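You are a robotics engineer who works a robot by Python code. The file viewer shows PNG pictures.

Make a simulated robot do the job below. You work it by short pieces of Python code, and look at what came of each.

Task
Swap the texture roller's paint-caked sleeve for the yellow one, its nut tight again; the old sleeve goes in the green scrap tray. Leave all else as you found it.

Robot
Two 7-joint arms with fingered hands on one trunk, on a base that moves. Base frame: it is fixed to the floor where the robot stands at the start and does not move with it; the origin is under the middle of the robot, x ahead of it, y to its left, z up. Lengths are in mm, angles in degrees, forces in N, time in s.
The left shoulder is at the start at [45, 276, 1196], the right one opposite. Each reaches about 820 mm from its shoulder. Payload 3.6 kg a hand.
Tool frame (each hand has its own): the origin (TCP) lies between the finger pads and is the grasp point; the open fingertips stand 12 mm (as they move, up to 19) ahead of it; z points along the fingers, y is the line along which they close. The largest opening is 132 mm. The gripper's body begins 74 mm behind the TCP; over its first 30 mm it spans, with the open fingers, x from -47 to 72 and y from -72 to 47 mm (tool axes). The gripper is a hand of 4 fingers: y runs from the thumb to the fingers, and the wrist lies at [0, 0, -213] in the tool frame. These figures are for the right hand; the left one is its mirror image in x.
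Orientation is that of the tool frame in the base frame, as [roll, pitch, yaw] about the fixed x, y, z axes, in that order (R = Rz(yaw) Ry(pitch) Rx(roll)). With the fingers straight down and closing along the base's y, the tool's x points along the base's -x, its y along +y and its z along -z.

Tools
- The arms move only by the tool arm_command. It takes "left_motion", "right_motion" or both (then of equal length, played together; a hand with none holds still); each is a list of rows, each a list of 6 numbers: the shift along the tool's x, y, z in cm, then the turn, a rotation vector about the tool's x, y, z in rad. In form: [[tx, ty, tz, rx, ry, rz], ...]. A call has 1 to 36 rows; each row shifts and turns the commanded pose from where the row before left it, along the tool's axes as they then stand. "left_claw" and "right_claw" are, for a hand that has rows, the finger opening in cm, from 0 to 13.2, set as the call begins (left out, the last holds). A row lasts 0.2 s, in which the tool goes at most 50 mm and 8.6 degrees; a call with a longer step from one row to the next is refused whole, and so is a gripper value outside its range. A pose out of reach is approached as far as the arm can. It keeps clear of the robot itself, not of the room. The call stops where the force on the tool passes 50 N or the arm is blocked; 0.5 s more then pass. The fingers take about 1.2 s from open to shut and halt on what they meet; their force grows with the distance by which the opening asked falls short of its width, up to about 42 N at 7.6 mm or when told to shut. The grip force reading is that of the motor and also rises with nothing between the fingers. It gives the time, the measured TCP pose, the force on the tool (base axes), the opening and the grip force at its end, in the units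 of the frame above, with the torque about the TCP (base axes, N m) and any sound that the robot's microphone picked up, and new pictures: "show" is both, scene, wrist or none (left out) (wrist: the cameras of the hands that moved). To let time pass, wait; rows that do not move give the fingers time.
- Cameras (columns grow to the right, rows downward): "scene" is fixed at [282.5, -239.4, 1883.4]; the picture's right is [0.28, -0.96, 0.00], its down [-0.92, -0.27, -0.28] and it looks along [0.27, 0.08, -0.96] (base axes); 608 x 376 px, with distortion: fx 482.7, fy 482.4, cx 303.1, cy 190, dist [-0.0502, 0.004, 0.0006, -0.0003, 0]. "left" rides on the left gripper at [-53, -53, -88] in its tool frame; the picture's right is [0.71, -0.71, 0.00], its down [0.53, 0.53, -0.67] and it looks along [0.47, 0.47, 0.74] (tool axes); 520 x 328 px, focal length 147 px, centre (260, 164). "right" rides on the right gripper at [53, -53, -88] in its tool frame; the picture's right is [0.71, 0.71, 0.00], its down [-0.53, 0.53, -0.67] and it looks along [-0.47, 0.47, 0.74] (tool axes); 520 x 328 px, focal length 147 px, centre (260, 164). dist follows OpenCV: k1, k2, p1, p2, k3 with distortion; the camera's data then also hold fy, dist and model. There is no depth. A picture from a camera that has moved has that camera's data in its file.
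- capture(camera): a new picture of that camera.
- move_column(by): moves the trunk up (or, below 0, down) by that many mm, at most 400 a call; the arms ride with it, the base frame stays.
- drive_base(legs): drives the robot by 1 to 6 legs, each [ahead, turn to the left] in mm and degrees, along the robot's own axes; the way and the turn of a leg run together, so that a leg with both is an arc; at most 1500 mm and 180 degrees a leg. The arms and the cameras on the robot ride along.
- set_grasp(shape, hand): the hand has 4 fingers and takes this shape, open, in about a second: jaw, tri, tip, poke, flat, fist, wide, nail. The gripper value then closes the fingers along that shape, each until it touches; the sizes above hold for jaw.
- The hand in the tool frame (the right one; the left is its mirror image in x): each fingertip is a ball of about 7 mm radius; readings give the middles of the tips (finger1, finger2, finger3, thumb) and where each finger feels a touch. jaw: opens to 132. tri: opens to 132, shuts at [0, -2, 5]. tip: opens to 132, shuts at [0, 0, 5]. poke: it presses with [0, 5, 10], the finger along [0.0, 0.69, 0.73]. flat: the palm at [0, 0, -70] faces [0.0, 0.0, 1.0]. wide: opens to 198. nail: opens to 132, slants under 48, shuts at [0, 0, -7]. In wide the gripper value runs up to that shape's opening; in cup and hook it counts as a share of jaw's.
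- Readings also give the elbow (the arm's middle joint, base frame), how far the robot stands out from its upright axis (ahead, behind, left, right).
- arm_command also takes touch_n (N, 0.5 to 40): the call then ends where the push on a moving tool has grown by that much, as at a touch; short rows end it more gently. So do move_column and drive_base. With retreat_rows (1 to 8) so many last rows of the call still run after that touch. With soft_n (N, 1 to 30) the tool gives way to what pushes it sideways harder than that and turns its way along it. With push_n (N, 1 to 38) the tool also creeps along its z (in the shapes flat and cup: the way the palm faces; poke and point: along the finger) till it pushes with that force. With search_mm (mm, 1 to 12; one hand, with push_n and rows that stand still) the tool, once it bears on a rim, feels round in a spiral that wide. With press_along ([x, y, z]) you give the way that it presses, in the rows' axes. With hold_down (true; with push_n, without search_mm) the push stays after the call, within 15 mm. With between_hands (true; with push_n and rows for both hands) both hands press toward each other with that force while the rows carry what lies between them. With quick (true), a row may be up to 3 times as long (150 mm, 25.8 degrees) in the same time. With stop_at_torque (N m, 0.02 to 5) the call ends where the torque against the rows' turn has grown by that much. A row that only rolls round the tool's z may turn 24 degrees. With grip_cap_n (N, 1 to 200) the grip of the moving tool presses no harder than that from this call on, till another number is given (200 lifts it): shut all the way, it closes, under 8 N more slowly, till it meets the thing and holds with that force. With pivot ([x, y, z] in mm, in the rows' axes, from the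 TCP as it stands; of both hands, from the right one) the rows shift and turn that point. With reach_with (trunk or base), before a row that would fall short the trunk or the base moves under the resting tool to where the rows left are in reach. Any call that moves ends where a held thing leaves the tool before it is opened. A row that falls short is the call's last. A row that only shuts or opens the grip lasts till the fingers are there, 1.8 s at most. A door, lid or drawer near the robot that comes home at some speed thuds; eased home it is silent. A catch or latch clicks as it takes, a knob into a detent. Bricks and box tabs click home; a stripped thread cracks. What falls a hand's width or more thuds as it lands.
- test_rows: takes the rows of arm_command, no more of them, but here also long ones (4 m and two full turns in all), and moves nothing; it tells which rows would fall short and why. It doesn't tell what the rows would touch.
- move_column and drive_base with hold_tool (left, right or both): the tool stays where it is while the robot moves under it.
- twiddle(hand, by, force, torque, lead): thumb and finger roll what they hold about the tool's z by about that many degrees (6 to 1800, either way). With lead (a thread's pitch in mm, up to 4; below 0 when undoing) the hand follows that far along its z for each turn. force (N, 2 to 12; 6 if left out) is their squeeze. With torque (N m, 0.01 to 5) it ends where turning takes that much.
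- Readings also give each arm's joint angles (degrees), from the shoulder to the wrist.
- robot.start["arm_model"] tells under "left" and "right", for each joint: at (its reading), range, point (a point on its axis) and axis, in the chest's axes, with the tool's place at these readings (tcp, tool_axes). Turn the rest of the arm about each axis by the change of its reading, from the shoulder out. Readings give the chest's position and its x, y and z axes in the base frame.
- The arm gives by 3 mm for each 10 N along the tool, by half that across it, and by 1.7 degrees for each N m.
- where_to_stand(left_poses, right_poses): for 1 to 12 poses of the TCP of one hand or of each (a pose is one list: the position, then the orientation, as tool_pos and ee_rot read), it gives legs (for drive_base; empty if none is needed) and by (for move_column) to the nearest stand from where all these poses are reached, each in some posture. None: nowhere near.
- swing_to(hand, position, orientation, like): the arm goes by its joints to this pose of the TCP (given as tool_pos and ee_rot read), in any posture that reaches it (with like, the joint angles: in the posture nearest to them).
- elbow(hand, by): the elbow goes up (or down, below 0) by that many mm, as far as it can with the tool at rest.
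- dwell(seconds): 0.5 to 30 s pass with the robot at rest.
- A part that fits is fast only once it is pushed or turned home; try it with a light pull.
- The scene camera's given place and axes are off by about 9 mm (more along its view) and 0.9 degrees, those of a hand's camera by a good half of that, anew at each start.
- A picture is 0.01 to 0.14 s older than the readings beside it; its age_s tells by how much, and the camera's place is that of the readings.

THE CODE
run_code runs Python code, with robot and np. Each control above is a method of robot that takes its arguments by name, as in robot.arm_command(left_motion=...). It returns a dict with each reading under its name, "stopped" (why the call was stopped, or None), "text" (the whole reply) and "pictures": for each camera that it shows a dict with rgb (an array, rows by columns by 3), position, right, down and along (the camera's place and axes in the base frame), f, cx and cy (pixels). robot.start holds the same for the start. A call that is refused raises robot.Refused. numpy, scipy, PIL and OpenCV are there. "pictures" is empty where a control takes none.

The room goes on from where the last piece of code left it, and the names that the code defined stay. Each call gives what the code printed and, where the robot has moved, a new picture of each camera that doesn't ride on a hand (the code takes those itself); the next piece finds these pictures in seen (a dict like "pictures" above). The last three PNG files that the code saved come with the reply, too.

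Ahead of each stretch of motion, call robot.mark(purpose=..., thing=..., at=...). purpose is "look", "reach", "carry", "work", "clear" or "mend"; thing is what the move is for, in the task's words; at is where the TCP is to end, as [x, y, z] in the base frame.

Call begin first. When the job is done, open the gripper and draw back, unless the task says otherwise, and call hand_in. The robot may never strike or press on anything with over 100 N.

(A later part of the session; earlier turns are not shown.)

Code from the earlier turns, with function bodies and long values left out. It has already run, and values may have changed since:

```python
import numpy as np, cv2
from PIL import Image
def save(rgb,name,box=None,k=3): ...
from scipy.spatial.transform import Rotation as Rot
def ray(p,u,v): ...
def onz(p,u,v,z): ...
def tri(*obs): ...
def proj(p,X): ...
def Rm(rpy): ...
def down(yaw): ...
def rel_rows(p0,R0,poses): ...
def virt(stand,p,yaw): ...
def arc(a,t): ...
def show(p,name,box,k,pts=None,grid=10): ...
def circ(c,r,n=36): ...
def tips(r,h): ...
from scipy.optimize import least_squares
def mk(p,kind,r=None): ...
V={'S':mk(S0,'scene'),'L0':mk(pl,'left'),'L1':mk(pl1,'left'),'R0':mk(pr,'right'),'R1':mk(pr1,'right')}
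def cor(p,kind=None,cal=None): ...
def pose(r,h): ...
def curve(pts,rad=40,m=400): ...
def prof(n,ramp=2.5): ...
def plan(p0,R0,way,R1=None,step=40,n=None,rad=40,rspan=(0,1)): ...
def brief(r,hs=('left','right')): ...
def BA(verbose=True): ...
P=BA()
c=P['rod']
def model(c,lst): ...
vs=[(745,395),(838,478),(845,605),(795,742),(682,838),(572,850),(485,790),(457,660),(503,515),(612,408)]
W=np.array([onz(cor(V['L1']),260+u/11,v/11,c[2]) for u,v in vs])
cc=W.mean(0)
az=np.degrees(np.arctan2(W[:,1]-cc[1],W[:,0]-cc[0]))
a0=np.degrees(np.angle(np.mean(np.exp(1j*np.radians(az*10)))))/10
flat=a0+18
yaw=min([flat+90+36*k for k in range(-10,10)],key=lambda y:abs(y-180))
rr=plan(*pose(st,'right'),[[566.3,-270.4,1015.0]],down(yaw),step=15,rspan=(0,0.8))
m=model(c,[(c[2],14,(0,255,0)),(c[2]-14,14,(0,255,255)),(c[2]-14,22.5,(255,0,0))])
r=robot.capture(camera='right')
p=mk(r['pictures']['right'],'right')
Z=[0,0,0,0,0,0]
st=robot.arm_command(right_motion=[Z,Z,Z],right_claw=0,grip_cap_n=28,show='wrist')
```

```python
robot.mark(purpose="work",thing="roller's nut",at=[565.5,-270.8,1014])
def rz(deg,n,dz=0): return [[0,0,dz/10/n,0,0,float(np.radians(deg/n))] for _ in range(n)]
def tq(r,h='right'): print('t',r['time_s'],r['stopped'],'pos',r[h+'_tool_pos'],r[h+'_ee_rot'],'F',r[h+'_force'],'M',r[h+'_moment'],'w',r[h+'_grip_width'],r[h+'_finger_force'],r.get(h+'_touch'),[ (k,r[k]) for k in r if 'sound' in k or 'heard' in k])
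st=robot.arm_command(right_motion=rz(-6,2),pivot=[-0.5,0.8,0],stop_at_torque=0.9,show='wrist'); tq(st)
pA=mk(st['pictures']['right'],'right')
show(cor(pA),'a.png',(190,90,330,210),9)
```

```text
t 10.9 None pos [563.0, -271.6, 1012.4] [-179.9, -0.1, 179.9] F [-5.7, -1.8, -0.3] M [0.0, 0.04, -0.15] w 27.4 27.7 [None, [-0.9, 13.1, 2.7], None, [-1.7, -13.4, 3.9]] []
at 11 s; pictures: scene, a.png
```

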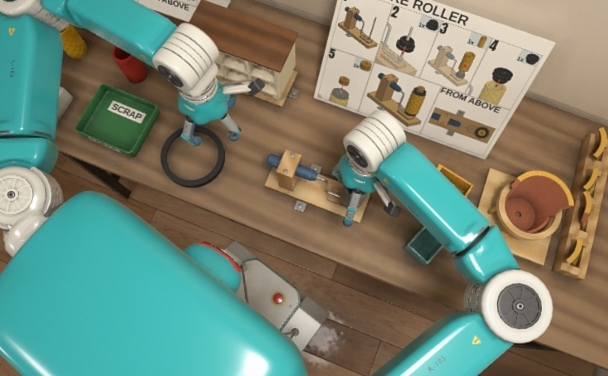

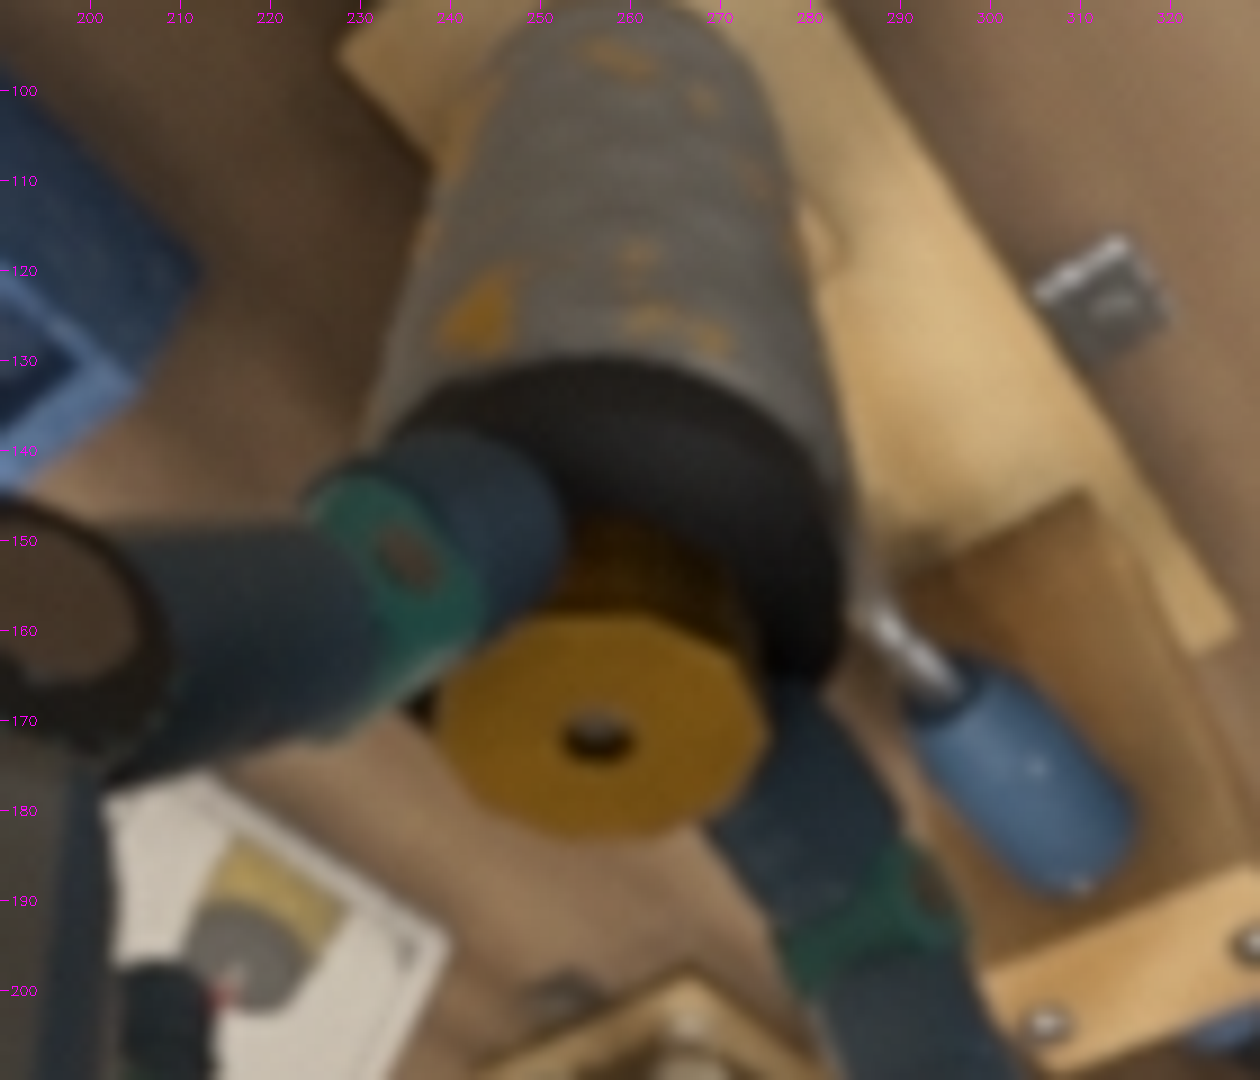

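```python
def tool_shift(r,h,d): return pose(r,h)[1].inv().apply(d)
def rows_shift_turn(r,h,d,deg,n):
    p0,R0=pose(r,h)
    return rel_rows(p0,R0,[(p0+np.array(d)*(i+1)/n,R0*Rot.from_euler('z',deg*(i+1)/n,degrees=True)) for i in range(n)])
st=robot.arm_command(right_motion=rows_shift_turn(st,'right',[1.5,0.3,0.7],-10,3),grip_cap_n=40,stop_at_torque=0.8,show='wrist'); tq(st); print(st['right_fingertips'])
pB=mk(st['pictures']['right'],'right')
show(cor(pB),'a.png',(190,90,330,210),9)
```

```text
t 11.8 None pos [562.4, -270.9, 1013.0] [-179.8, -0.4, -170.1] F [-11.8, -4.6, 0.6] M [-0.01, 0.03, -0.33] w 27.0 40.1 [None, [-0.7, 13.1, 2.9], None, [-2.2, -12.9, 2.8]] []
[[77.5, -0.7, 4.1], [-0.4, 15.3, 3.3], [-76.3, 0.8, 3.9], [-0.5, -15.8, 3.2]]
at 12 s; pictures: scene, a.png
```

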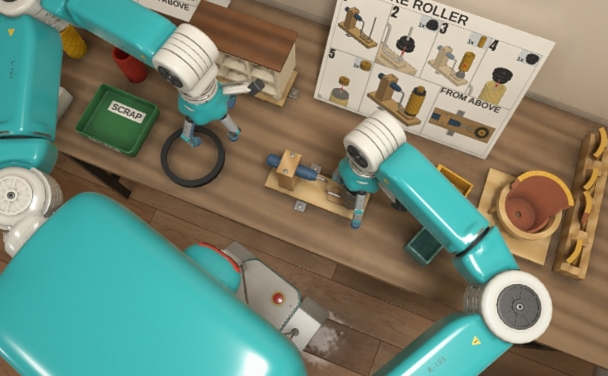

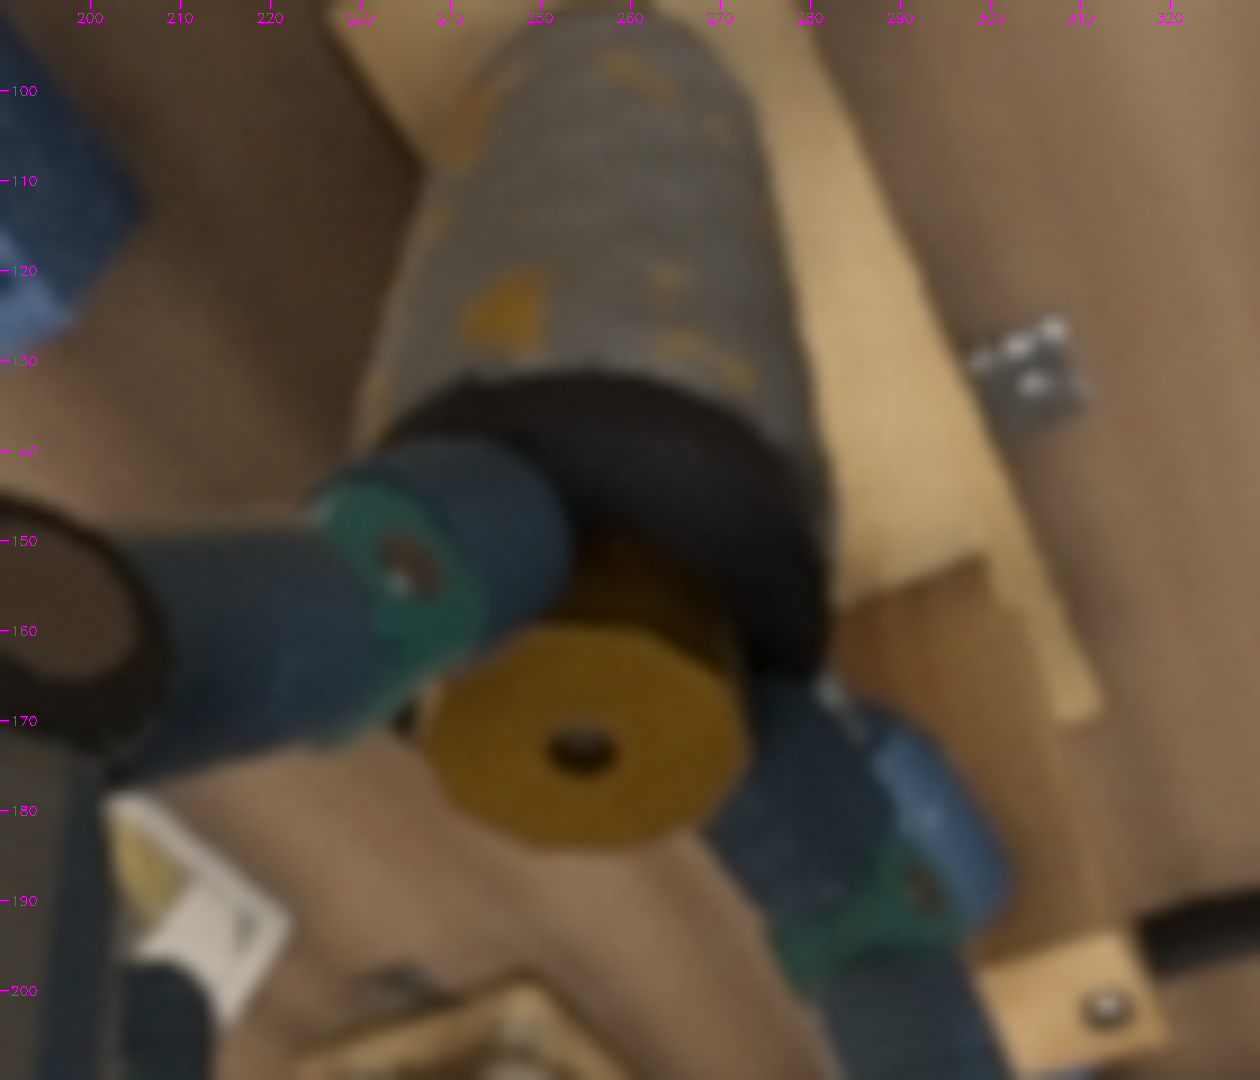

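```python
from scipy.ndimage import map_coordinates
def rectify(p,c,z,half=24,res=0.1):
    g=np.arange(-half,half,res)
    X,Y=np.meshgrid(g,g)  # image right = -y base, down = -x base
    Pw=np.stack([c[0]-Y.ravel(),c[1]-X.ravel(),np.full(X.size,z)],1)
    uv=proj(p,Pw)-0.5
    return np.stack([map_coordinates(p['rgb'][...,k].astype(float),[uv[:,1],uv[:,0]],order=3,mode='nearest').reshape(X.shape) for k in range(3)],-1).clip(0,255).astype(np.uint8)
def outline(p,c,z,r0=10,r1=18,feat=None):
    t=np.radians(np.arange(0,360,3)); rs=np.arange(r0,r1,0.1); out=[]
    im=p['rgb'].astype(float)
    f=feat(im) if feat else im[...,0]-im[...,2]
    for a in t:
        uv=proj(p,np.stack([c[0]+rs*np.cos(a),c[1]+rs*np.sin(a),0*rs+z],1))-0.5
        v=map_coordinates(f,[uv[:,1],uv[:,0]],order=3); g=-np.gradient(v)
        out.append(rs[np.argmax(g)])
    return t,np.array(out)
def nutfit(p,c,z):
    c=np.array(c[:2],float)
    for it in range(3):
        t,r=outline(p,c,z)
        def res(x): 
            return x[0]+x[1]*np.cos(t)+x[2]*np.sin(t)+x[3]*np.cos(10*t)+x[4]*np.sin(10*t)+x[5]*np.cos(2*t)+x[6]*np.sin(2*t)-r
        x=least_squares(res,[13.5,0,0,0,0,0,0],loss='soft_l1',f_scale=0.2).x
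        c=c+x[1:3]
    return c,round(x[0],2),round(np.degrees(np.arctan2(x[4],x[3]))/10%36,1),round(np.hypot(x[3],x[4]),2)
ims=[]
for n,p in [('R2',V['R2']),('R3',V['R3']),('R4',V['R4']),('A',pA),('B',pB)]:
    q=cor(p); f=nutfit(q,c,1016); print(n,f); ims.append(rectify(q,f[0],1016,20,0.13))
Image.fromarray(np.hstack(ims)).save('a.png')
```

```text
R2 (array([ 566.4, -270.8]), np.float64(13.95), np.float64(30.7), np.float64(0.08))
R3 (array([ 568.4, -272.3]), np.float64(13.92), np.float64(29.1), np.float64(0.28))
R4 (array([ 566.6, -270.2]), np.float64(13.52), np.float64(28.1), np.float64(0.18))
A (array([ 565.6, -271.9]), np.float64(13.26), np.float64(29.6), np.float64(0.13))
B (array([ 567.3, -270.3]), np.float64(13.58), np.float64(32.0), np.float64(0.11))
at 12 s; pictures: a.png
```

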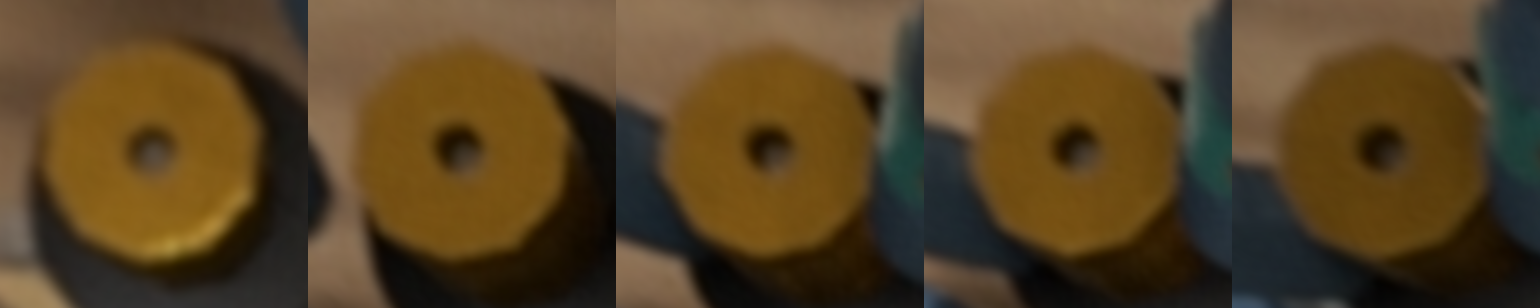

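```python
robot.mark(purpose="mend",thing="roller's nut",at=[566.6,-270.8,1014.5])
st=robot.set_grasp(shape='jaw',hand='right'); tq(st)
pC=mk(robot.capture(camera='right')['pictures']['right'],'right')
f=nutfit(cor(pC),c,1016); print(f)
def in_tool(r,h,X): p0,R0=pose(r,h); return R0.inv().apply(np.array(X)-p0)
print('nut in tool',in_tool(st,'right',[*f[0],1016]))
show(cor(pC),'a.png',(190,90,330,210),9)
```

```text
t 12.7 None pos [567.8, -269.3, 1014.4] [-179.9, 0.0, -169.6] F [0.0, 0.2, -0.8] M [0.0, 0.05, -0.01] w 123.5 0.0 None []
(array([ 567.2, -271.7]), np.float64(13.36), np.float64(32.3), np.float64(0.3))
nut in tool [ 1.  -2.2 -1.6]
at 13 s; pictures: scene, a.png
```

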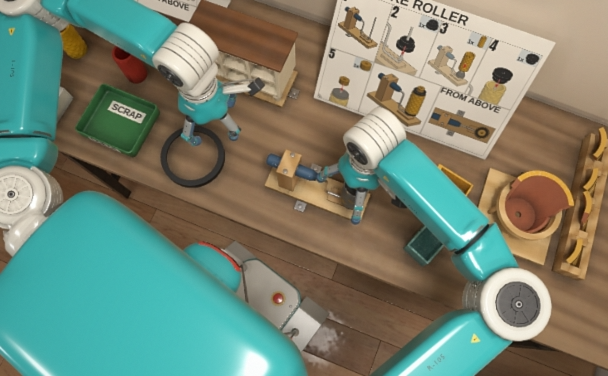

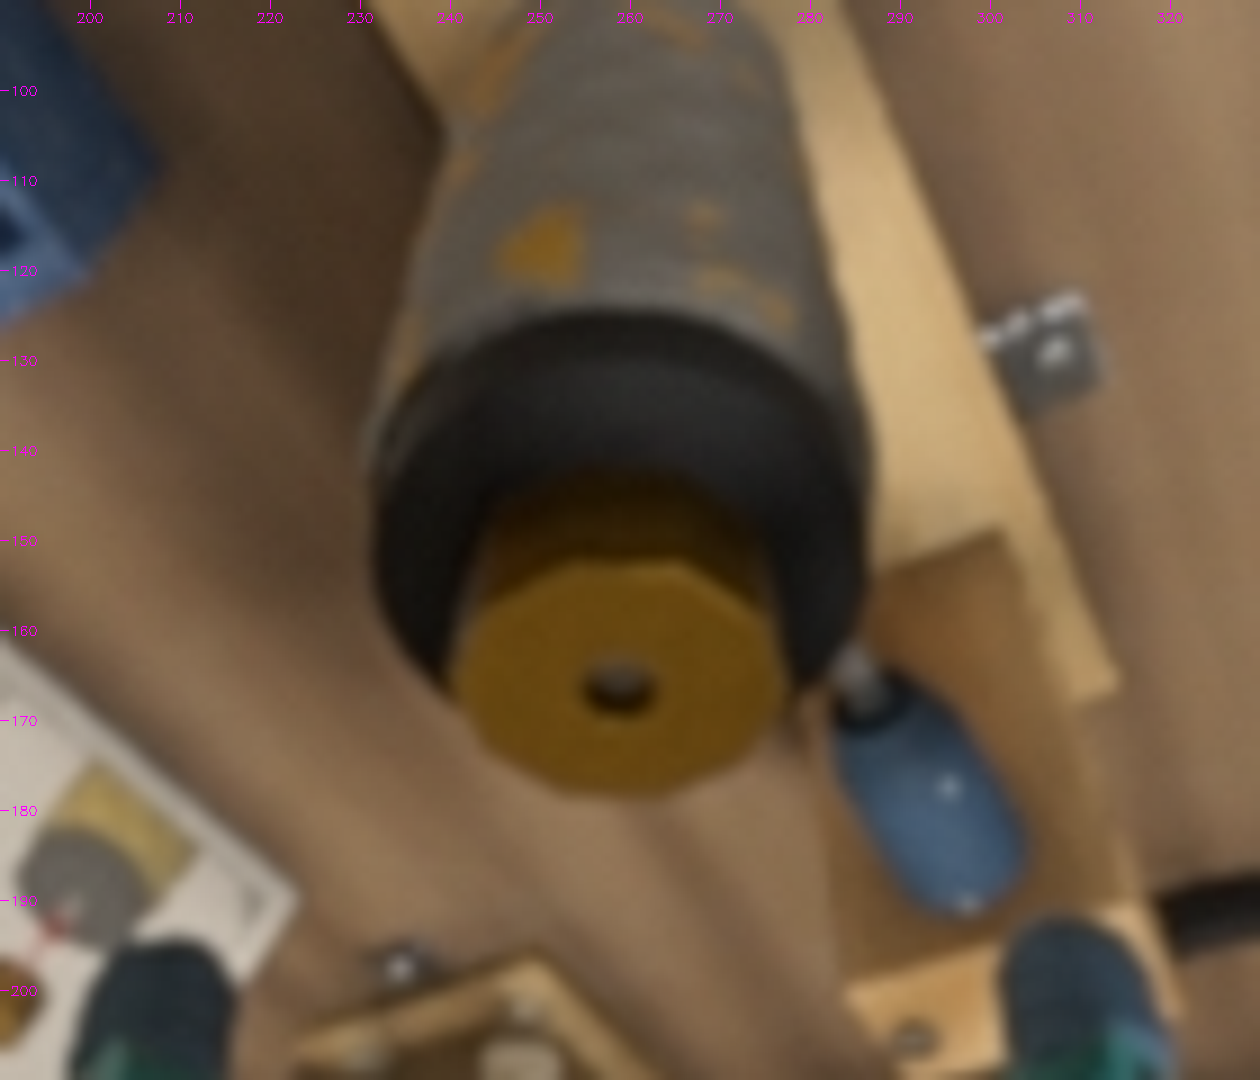

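```python
robot.mark(purpose="reach",thing="roller's nut",at=[567,-271,1014.5])
st=robot.arm_command(right_motion=[[0.05,-0.16,0,0,0,0]]+[Z]*7,right_claw=0,grip_cap_n=40,show='wrist'); tq(st); print(st['right_fingertips'],st.get('right_mean force'))
pD=mk(st['pictures']['right'],'right')
f=nutfit(cor(pD),c,1016); print(f,'nut in tool',in_tool(st,'right',[*f[0],1016]))
show(cor(pD),'a.png',(190,90,330,210),9)
```

```text
t 14.9 None pos [567.3, -272.2, 1014.9] [-179.9, 0.0, -169.5] F [-0.5, -0.6, 0.9] M [0.02, 0.0, 0.02] w 88.9 0.1 None []
[[48.5, -0.3, 5.1], [-0.9, 49.4, 5.2], [-49.7, 0.5, 4.6], [-0.2, -51.2, 5.8]] [0.0, 0.04, 0.29]
(array([ 566.3, -272.2]), np.float64(13.44), np.float64(32.7), np.float64(0.17)) nut in tool [ 1.   0.2 -1.1]
at 15 s; pictures: scene, a.png
```

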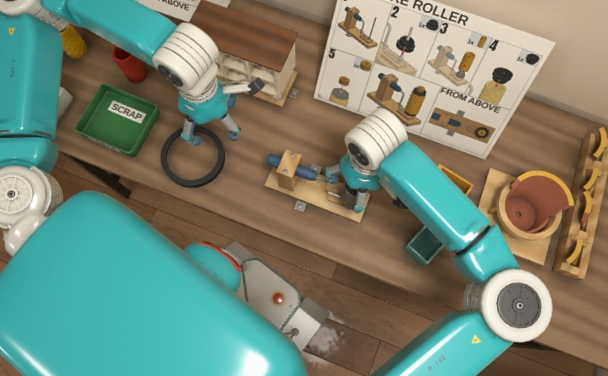

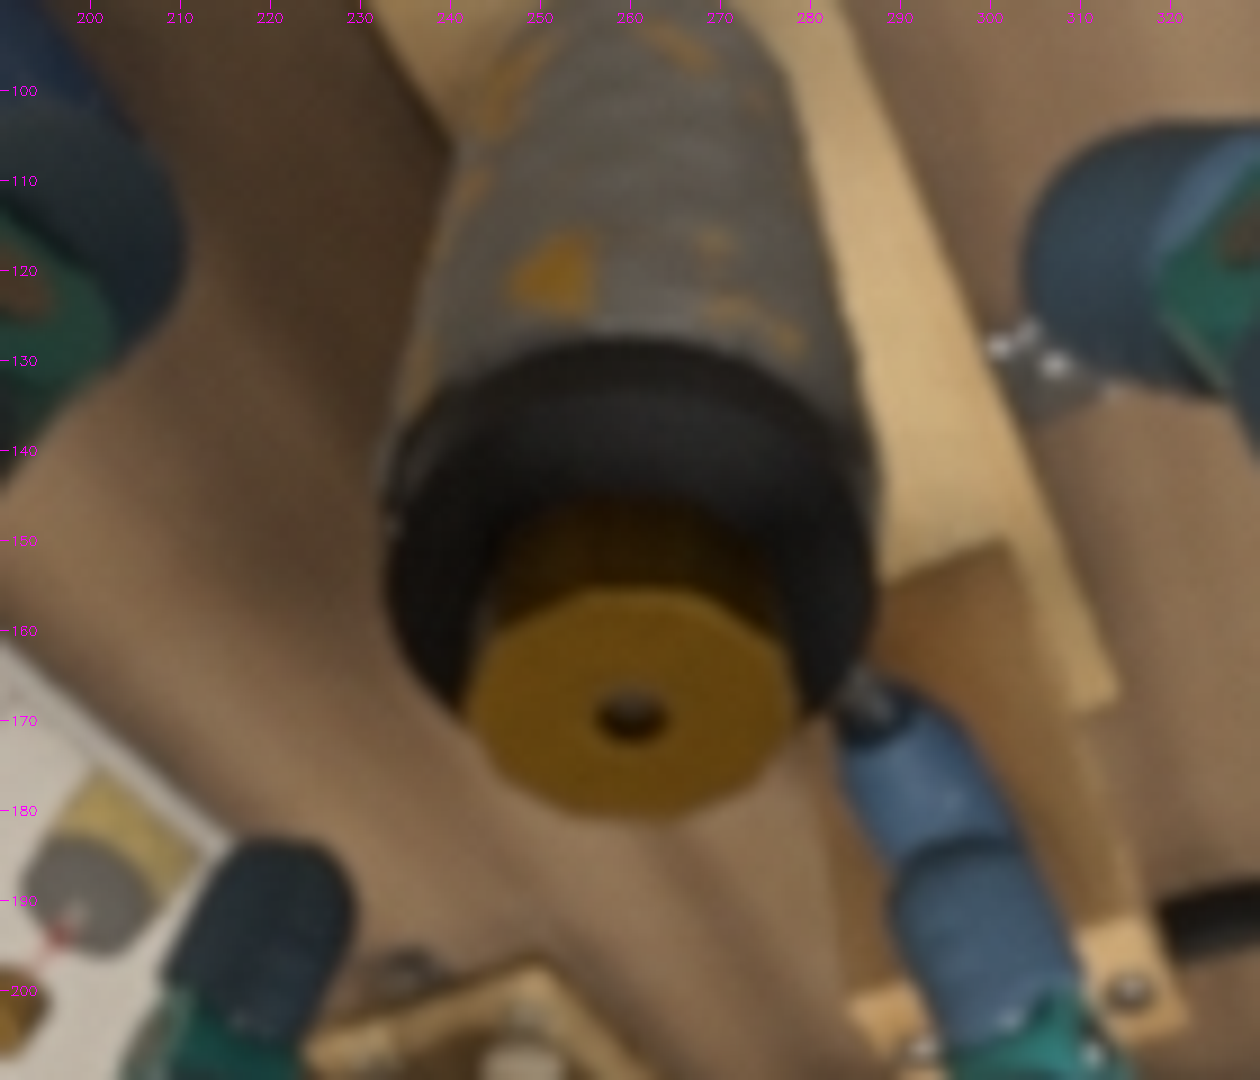

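```python
st=robot.arm_command(right_motion=[Z],right_claw=0,show='wrist'); tq(st); print(st['right_fingertips'],st.get('right_mean force'))
pD=mk(st['pictures']['right'],'right')
show(cor(pD),'a.png',(190,90,330,210),9)
```

```text
t 17.7 None pos [567.2, -271.8, 1015.2] [-180.0, 0.0, -169.5] F [-0.7, 0.2, 0.9] M [0.08, 0.01, 0.06] w 25.4 8.2 [[13.1, 0.8, 4.7], [1.2, 21.9, 12.8], [-12.9, -0.2, 3.4], [1.6, -11.8, 4.5]] []
[[18.2, 0.5, 5.0], [0.2, 23.4, 6.0], [-18.1, -0.1, 3.8], [-0.1, -16.3, 5.2]] [0.03, 0.29, 1.8]
at 18 s; pictures: scene, a.png
```

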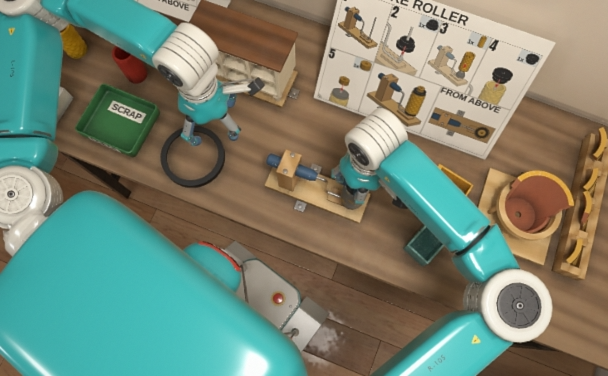

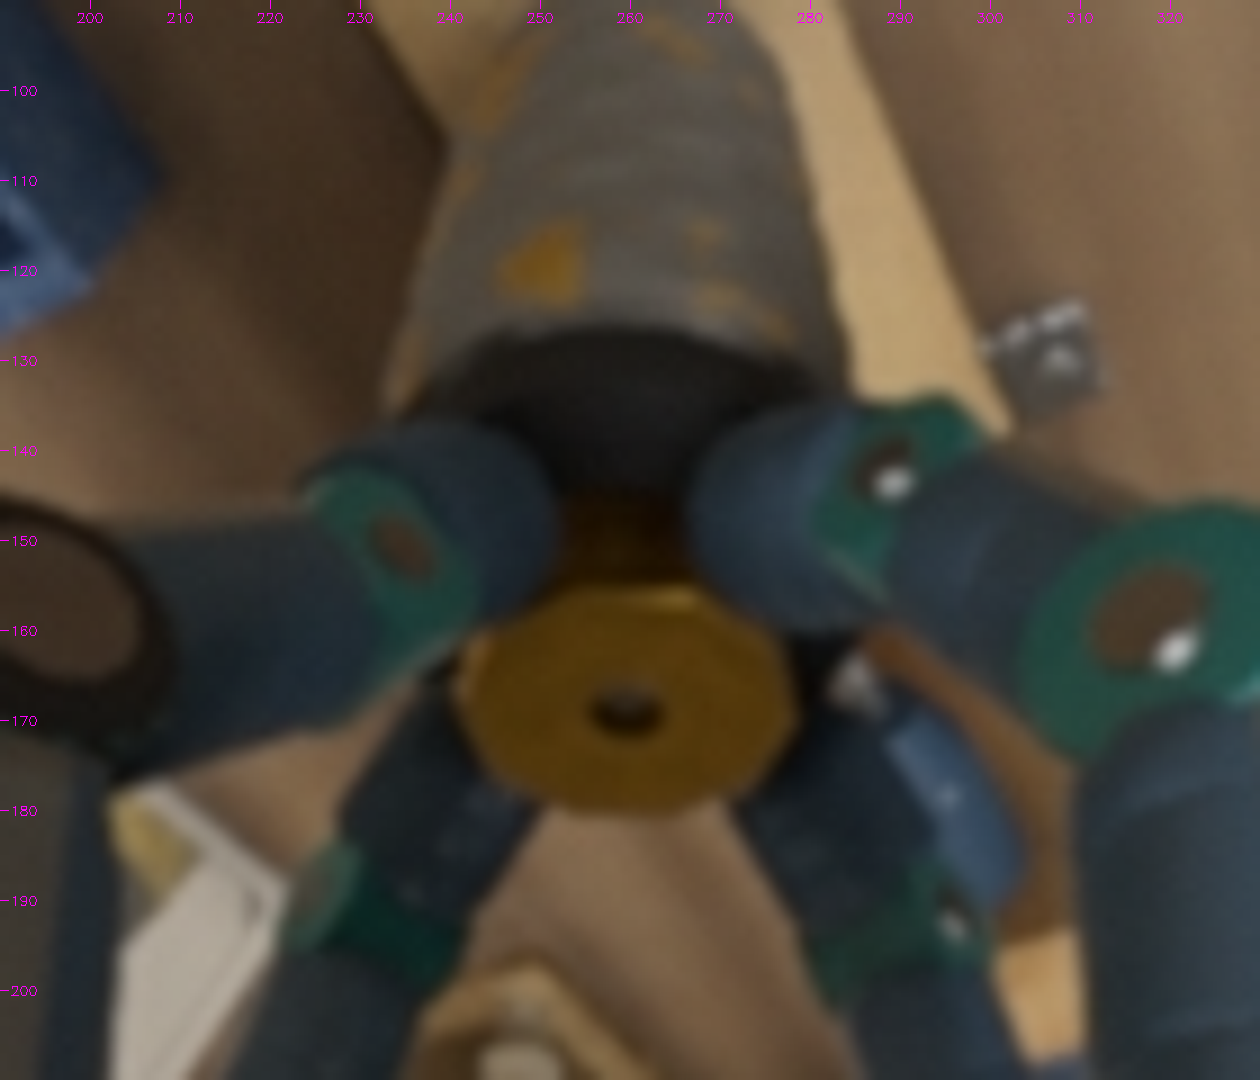

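```python
st=robot.arm_command(right_motion=[[0,0,-0.16,0,0,0],Z,Z,Z],right_claw=0,show='wrist'); tq(st); print(st['right_fingertips'],st.get('right_mean force'))
pD=mk(st['pictures']['right'],'right')
show(cor(pD),'a.png',(190,90,330,210),9)
```

```text
t 19.1 None pos [567.2, -271.9, 1015.4] [179.8, 0.0, -169.5] F [-0.6, 1.8, -5.6] M [0.14, 0.02, 0.08] w 24.6 19.6 [[12.4, 0.9, 4.4], [0.9, 21.6, 13.0], [-12.6, -1.4, 4.7], [0.7, -11.4, 3.2]] []
[[16.2, 0.1, 4.1], [0.2, 23.4, 6.0], [-17.1, 0.3, 4.5], [0.9, -15.9, 4.8]] [0.19, 2.29, -4.86]
at 19 s; pictures: scene, a.png
```

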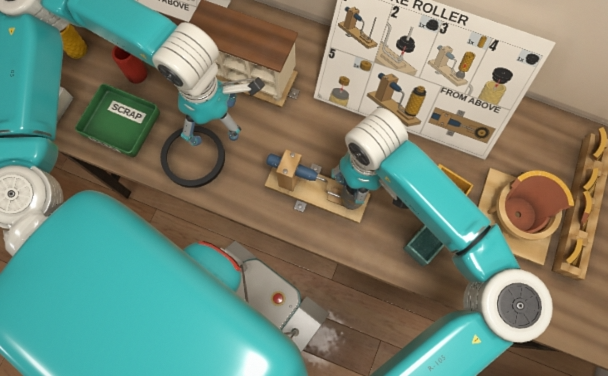

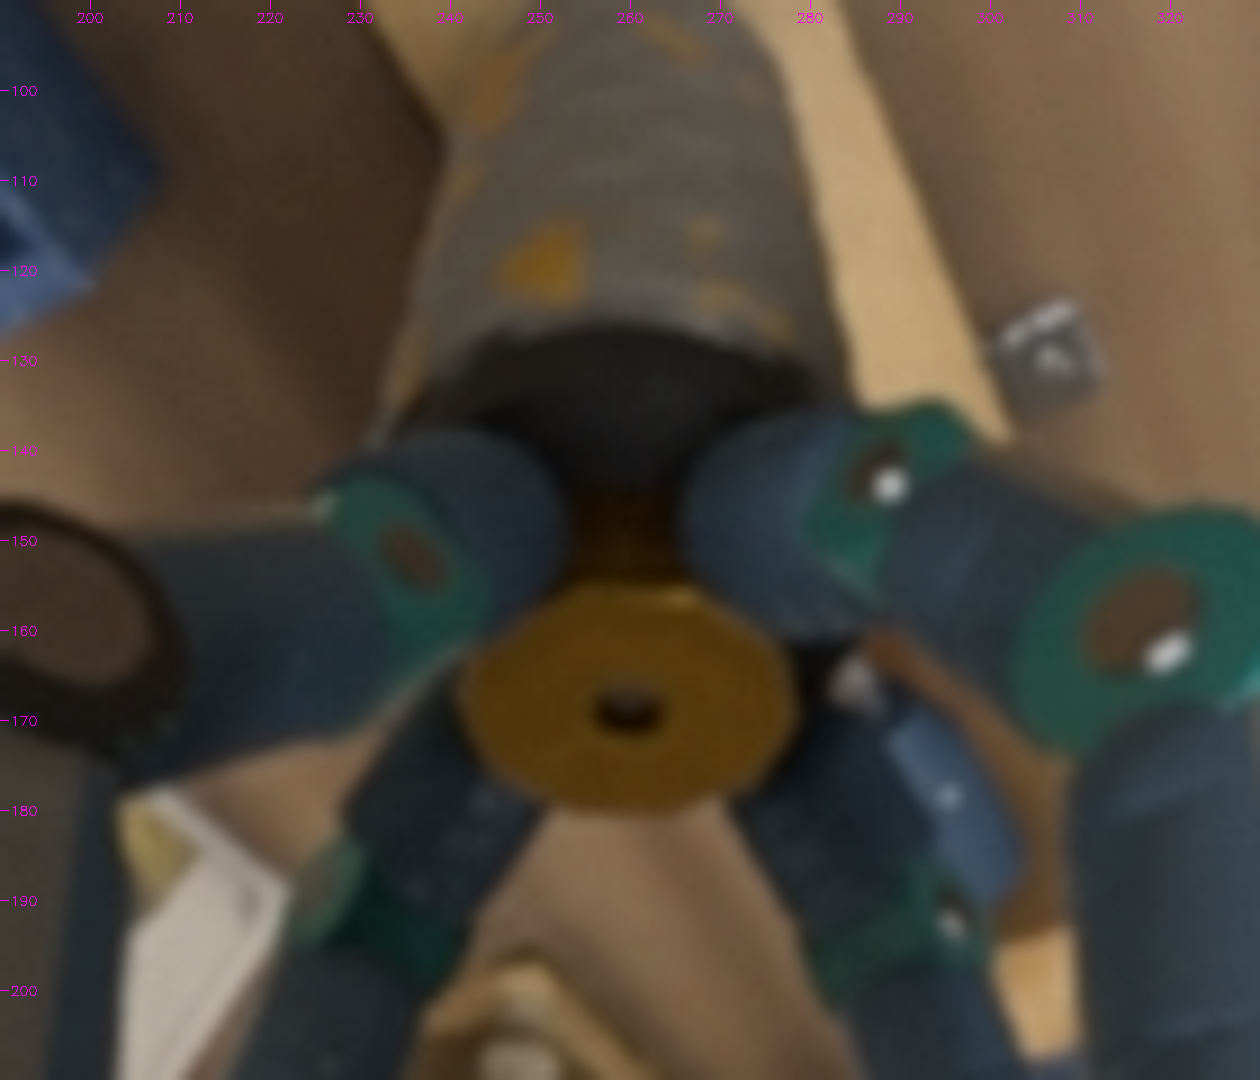

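```python
robot.mark(purpose="mend",thing="roller's nut",at=[567,-271.5,1017])
st=robot.arm_command(right_motion=[[0,0,-0.03,0,0,0]],right_claw=3.8,grip_cap_n=200); tq(st); print(st['right_fingertips'])
st=robot.arm_command(right_motion=[Z],right_claw=0,show='wrist'); tq(st); print(st['right_fingertips'],st.get('right_mean force'))
pD=mk(st['pictures']['right'],'right')
show(cor(pD),'a.png',(190,90,330,210),9)
```

```text
t 20.7 None pos [567.1, -271.5, 1017.1] [-180.0, 0.0, -169.9] F [-0.6, -0.5, -0.2] M [-0.01, -0.01, 0.0] w 37.8 0.0 None []
[[25.4, -0.8, 5.1], [0.9, 26.0, 4.6], [-24.6, 0.9, 4.8], [0.1, -24.8, 5.9]]
t 22.7 None pos [567.4, -272.0, 1016.8] [179.8, -0.1, -169.4] F [0.5, 0.3, -1.7] M [0.05, 0.01, 0.27] w 22.0 42.0 [[13.5, 0.6, 4.1], [-0.1, 15.0, 4.5], [-13.6, 0.3, 4.6], [-0.6, -11.3, 4.4]] []
[[16.1, 0.5, 3.5], [-0.2, 19.0, 3.9], [-17.4, -0.1, 2.7], [0.2, -14.2, 3.9]] [0.04, -0.14, 0.02]
at 23 s; pictures: scene, a.png
```

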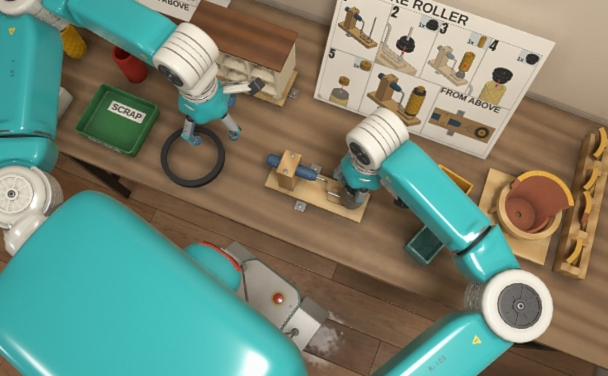

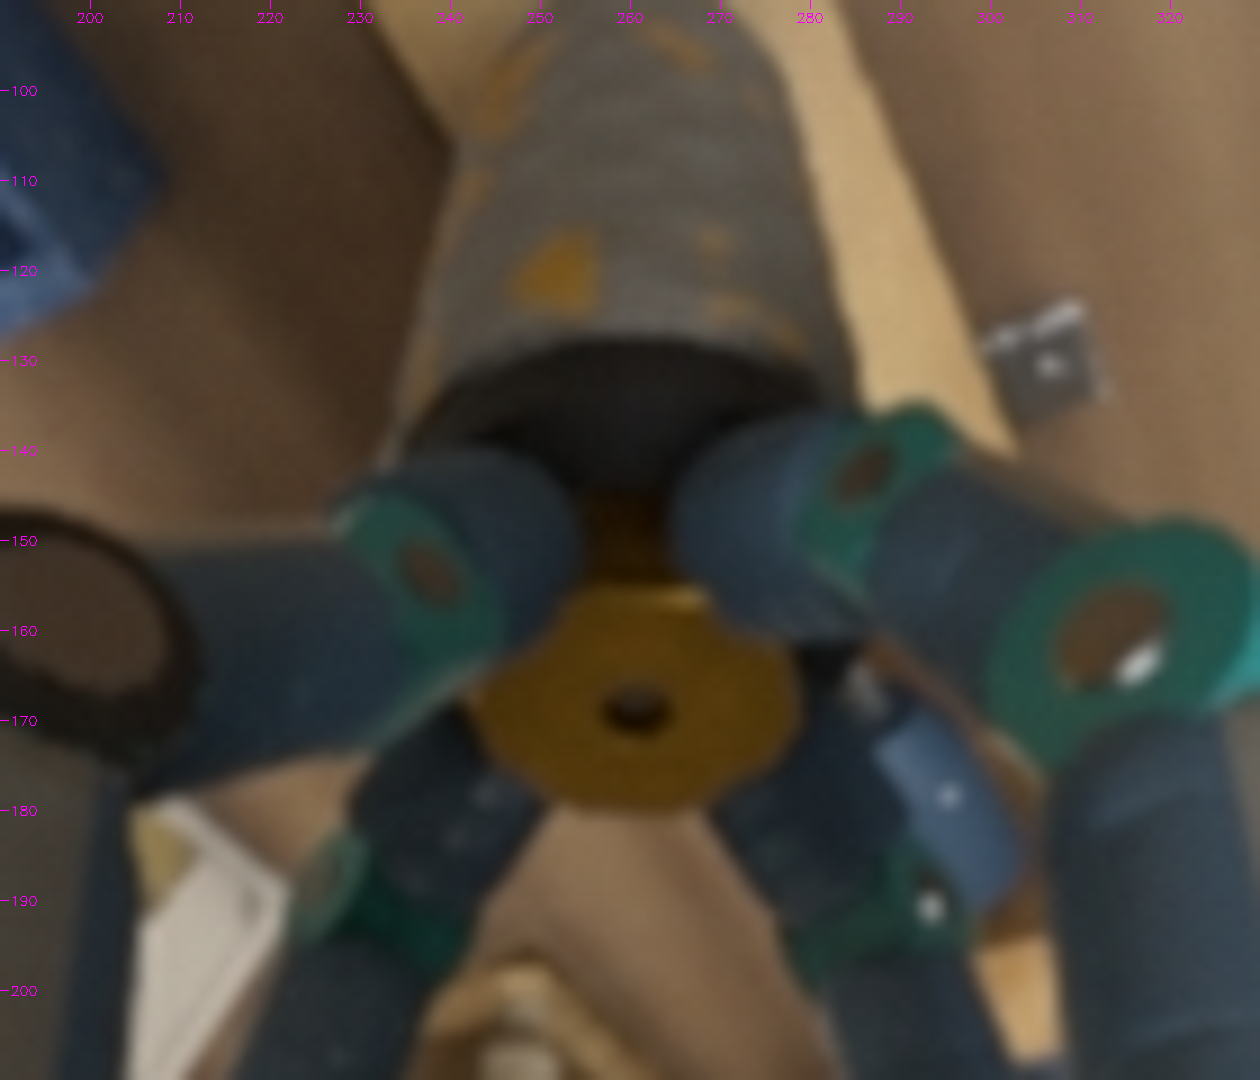

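```python
robot.mark(purpose="work",thing="roller's nut",at=[567,-271,1017])
PIV=[-0.3,2.0,0]
log=[]
for k in range(3):
    st=robot.arm_command(right_motion=rz(-10,2),pivot=PIV,stop_at_torque=1.0,show='wrist'); tq(st)
    p=mk(st['pictures']['right'],'right'); log.append(p)
    if st['stopped']: break
Image.fromarray(np.hstack([rectify(cor(p),[566.6,-271],1016,22,0.11) for p in [pD]+log])).save('a.png')
show(cor(log[-1]),'b.png',(190,90,330,210),9)
```

```text
t 23.5 None pos [567.8, -271.9, 1016.8] [-180.0, -0.2, -160.2] F [-3.2, -3.5, -2.4] M [0.03, 0.02, -0.21] w 22.0 42.5 [[13.2, 0.3, 3.9], [0.1, 14.8, 3.5], [-13.2, -0.4, 3.6], [-0.2, -11.6, 4.3]] []
t 24.3 None pos [568.4, -270.4, 1016.4] [-179.8, -0.3, -149.9] F [-2.8, -0.6, -4.6] M [0.0, 0.03, -0.1] w 21.9 42.1 [[13.8, -0.5, 4.1], [-0.4, 14.8, 3.7], [-12.9, -0.2, 4.0], [0.5, -11.4, 3.5]] []
t 25.0 None pos [568.7, -270.2, 1016.4] [180.0, -0.1, -139.7] F [-3.3, -1.6, -4.1] M [0.02, 0.03, -0.01] w 22.0 42.2 [[12.6, 0.2, 4.3], [-0.5, 15.7, 3.8], [-13.3, 0.6, 3.9], [-0.2, -10.9, 3.8]] []
at 25 s; pictures: scene, a.png, b.png
```

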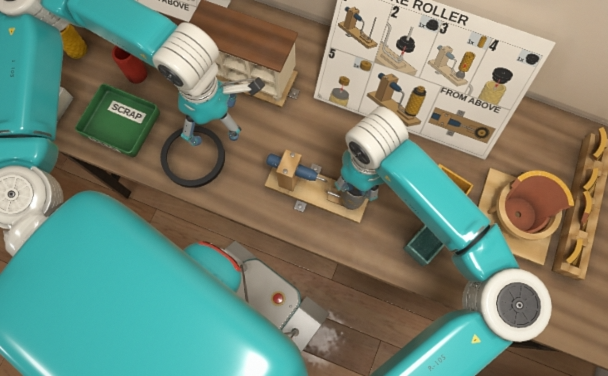

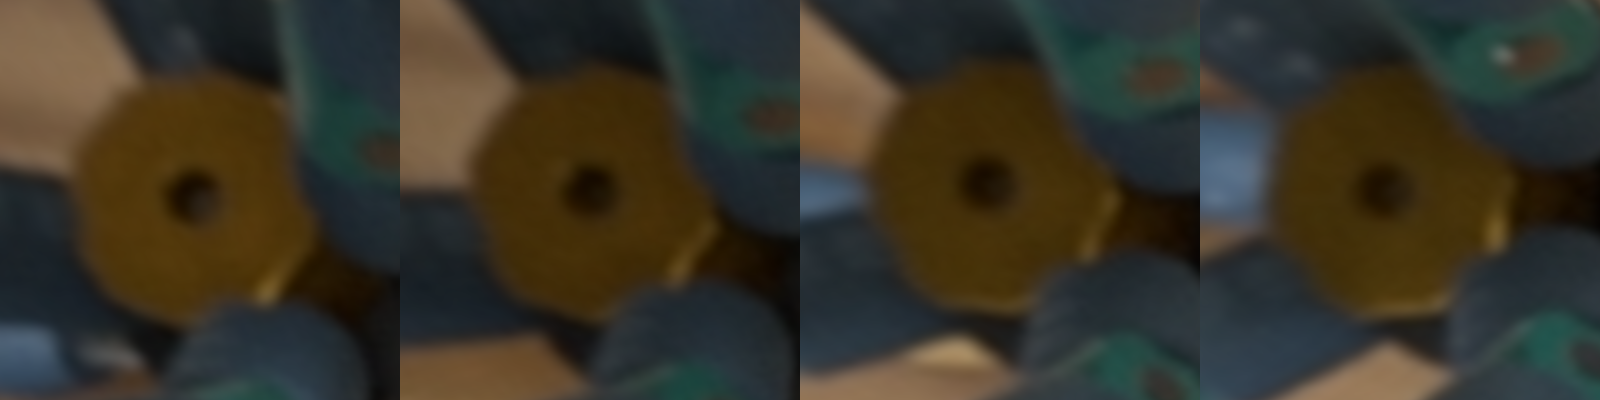

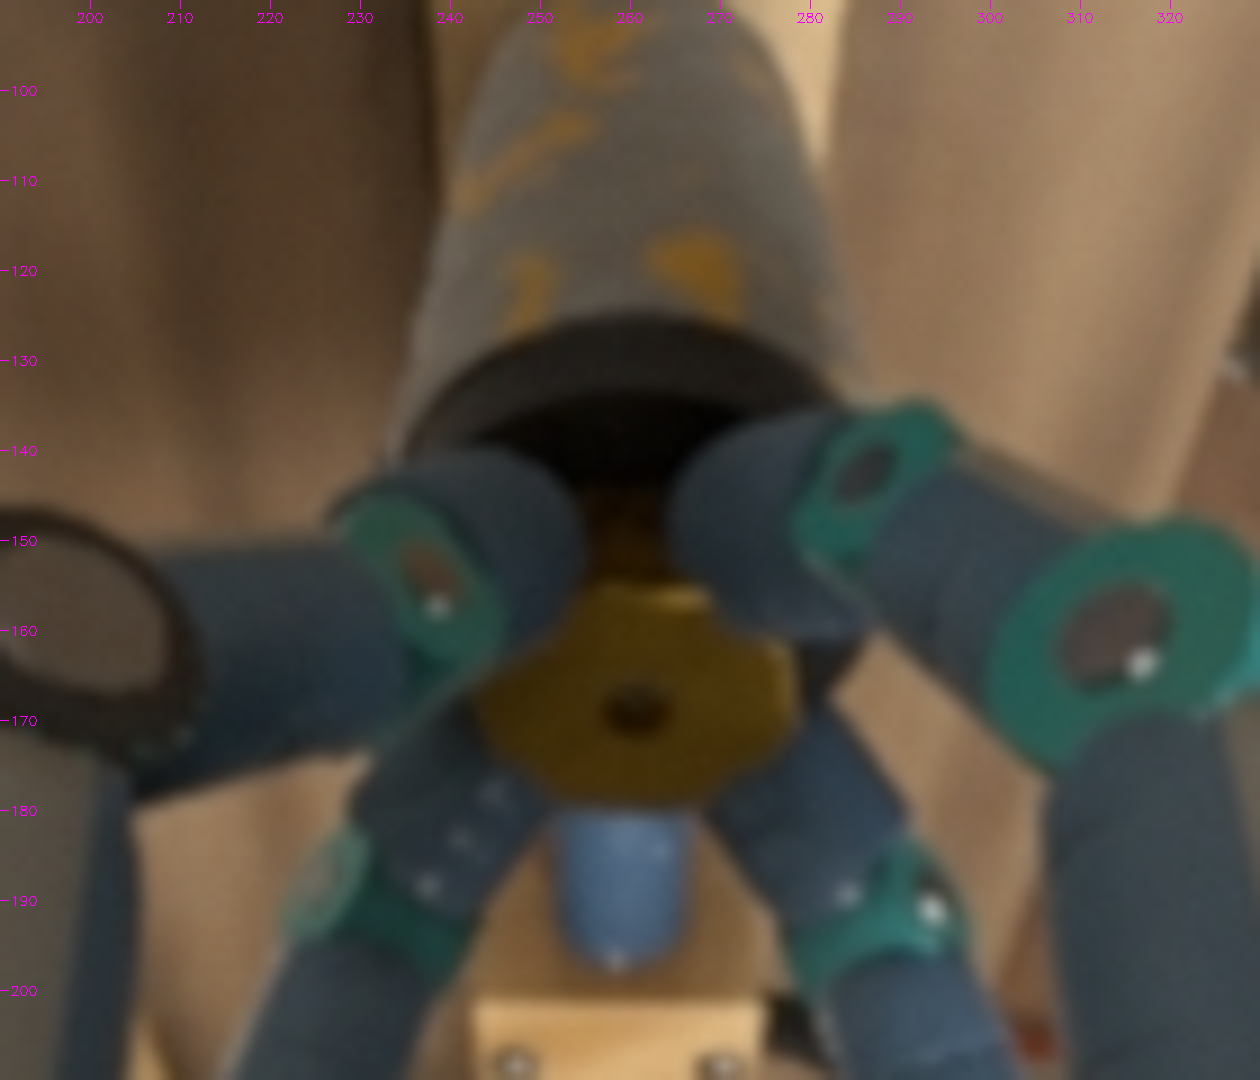

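```python
print(st['right_joint angles'],st["right joints allow a turn about the tool's z of"])
def spin(deg,per=20,dz=0,ramp=1.5):
    n=1
    while np.diff(np.r_[0,prof(n,ramp)]).max()*abs(deg)>per: n+=1
    f=np.diff(np.r_[0,prof(n,ramp)])
    return [[0,0,float(dz/10*x),0,0,float(np.radians(deg*x))] for x in f]
rows=spin(-252,22)
print(robot.test_rows(right_motion=rows)['text'])
try:
    st=robot.arm_command(right_motion=rows+[Z,Z],pivot=PIV,stop_at_torque=0.4,show='wrist'); tq(st); print(st.get('right_mean force'),st['right_joint angles'])
    p=mk(st['pictures']['right'],'right'); show(cor(p),'b.png',(190,90,330,210),9)
except robot.Refused as e: print('refused',e)
```

```text
[87.2, 39.8, -68.2, 101.3, -86.2, 93.8, 107.2] [60.0, -280.0]
every row is in reach
right fingertips at the last pose, as now bent (base frame): [[562.0, -256.0, 1013.0], [585.0, -264.0, 1013.0], [574.0, -286.0, 1013.0], [555.0, -276.0, 1013.0]]
t 28.4 None pos [565.7, -270.6, 1016.2] [179.9, 0.0, 112.3] F [-1.8, -3.0, -3.4] M [-0.03, -0.02, 0.0] w 22.0 42.0 [[13.5, 0.3, 4.2], [0.5, 15.0, 3.0], [-12.6, 0.0, 3.6], [0.2, -11.1, 4.5]] []
[-3.07, -2.39, -2.87] [84.4, 38.9, -64.4, 102.3, -88.4, 96.8, -144.1]
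at 28 s; pictures: scene, b.png
```

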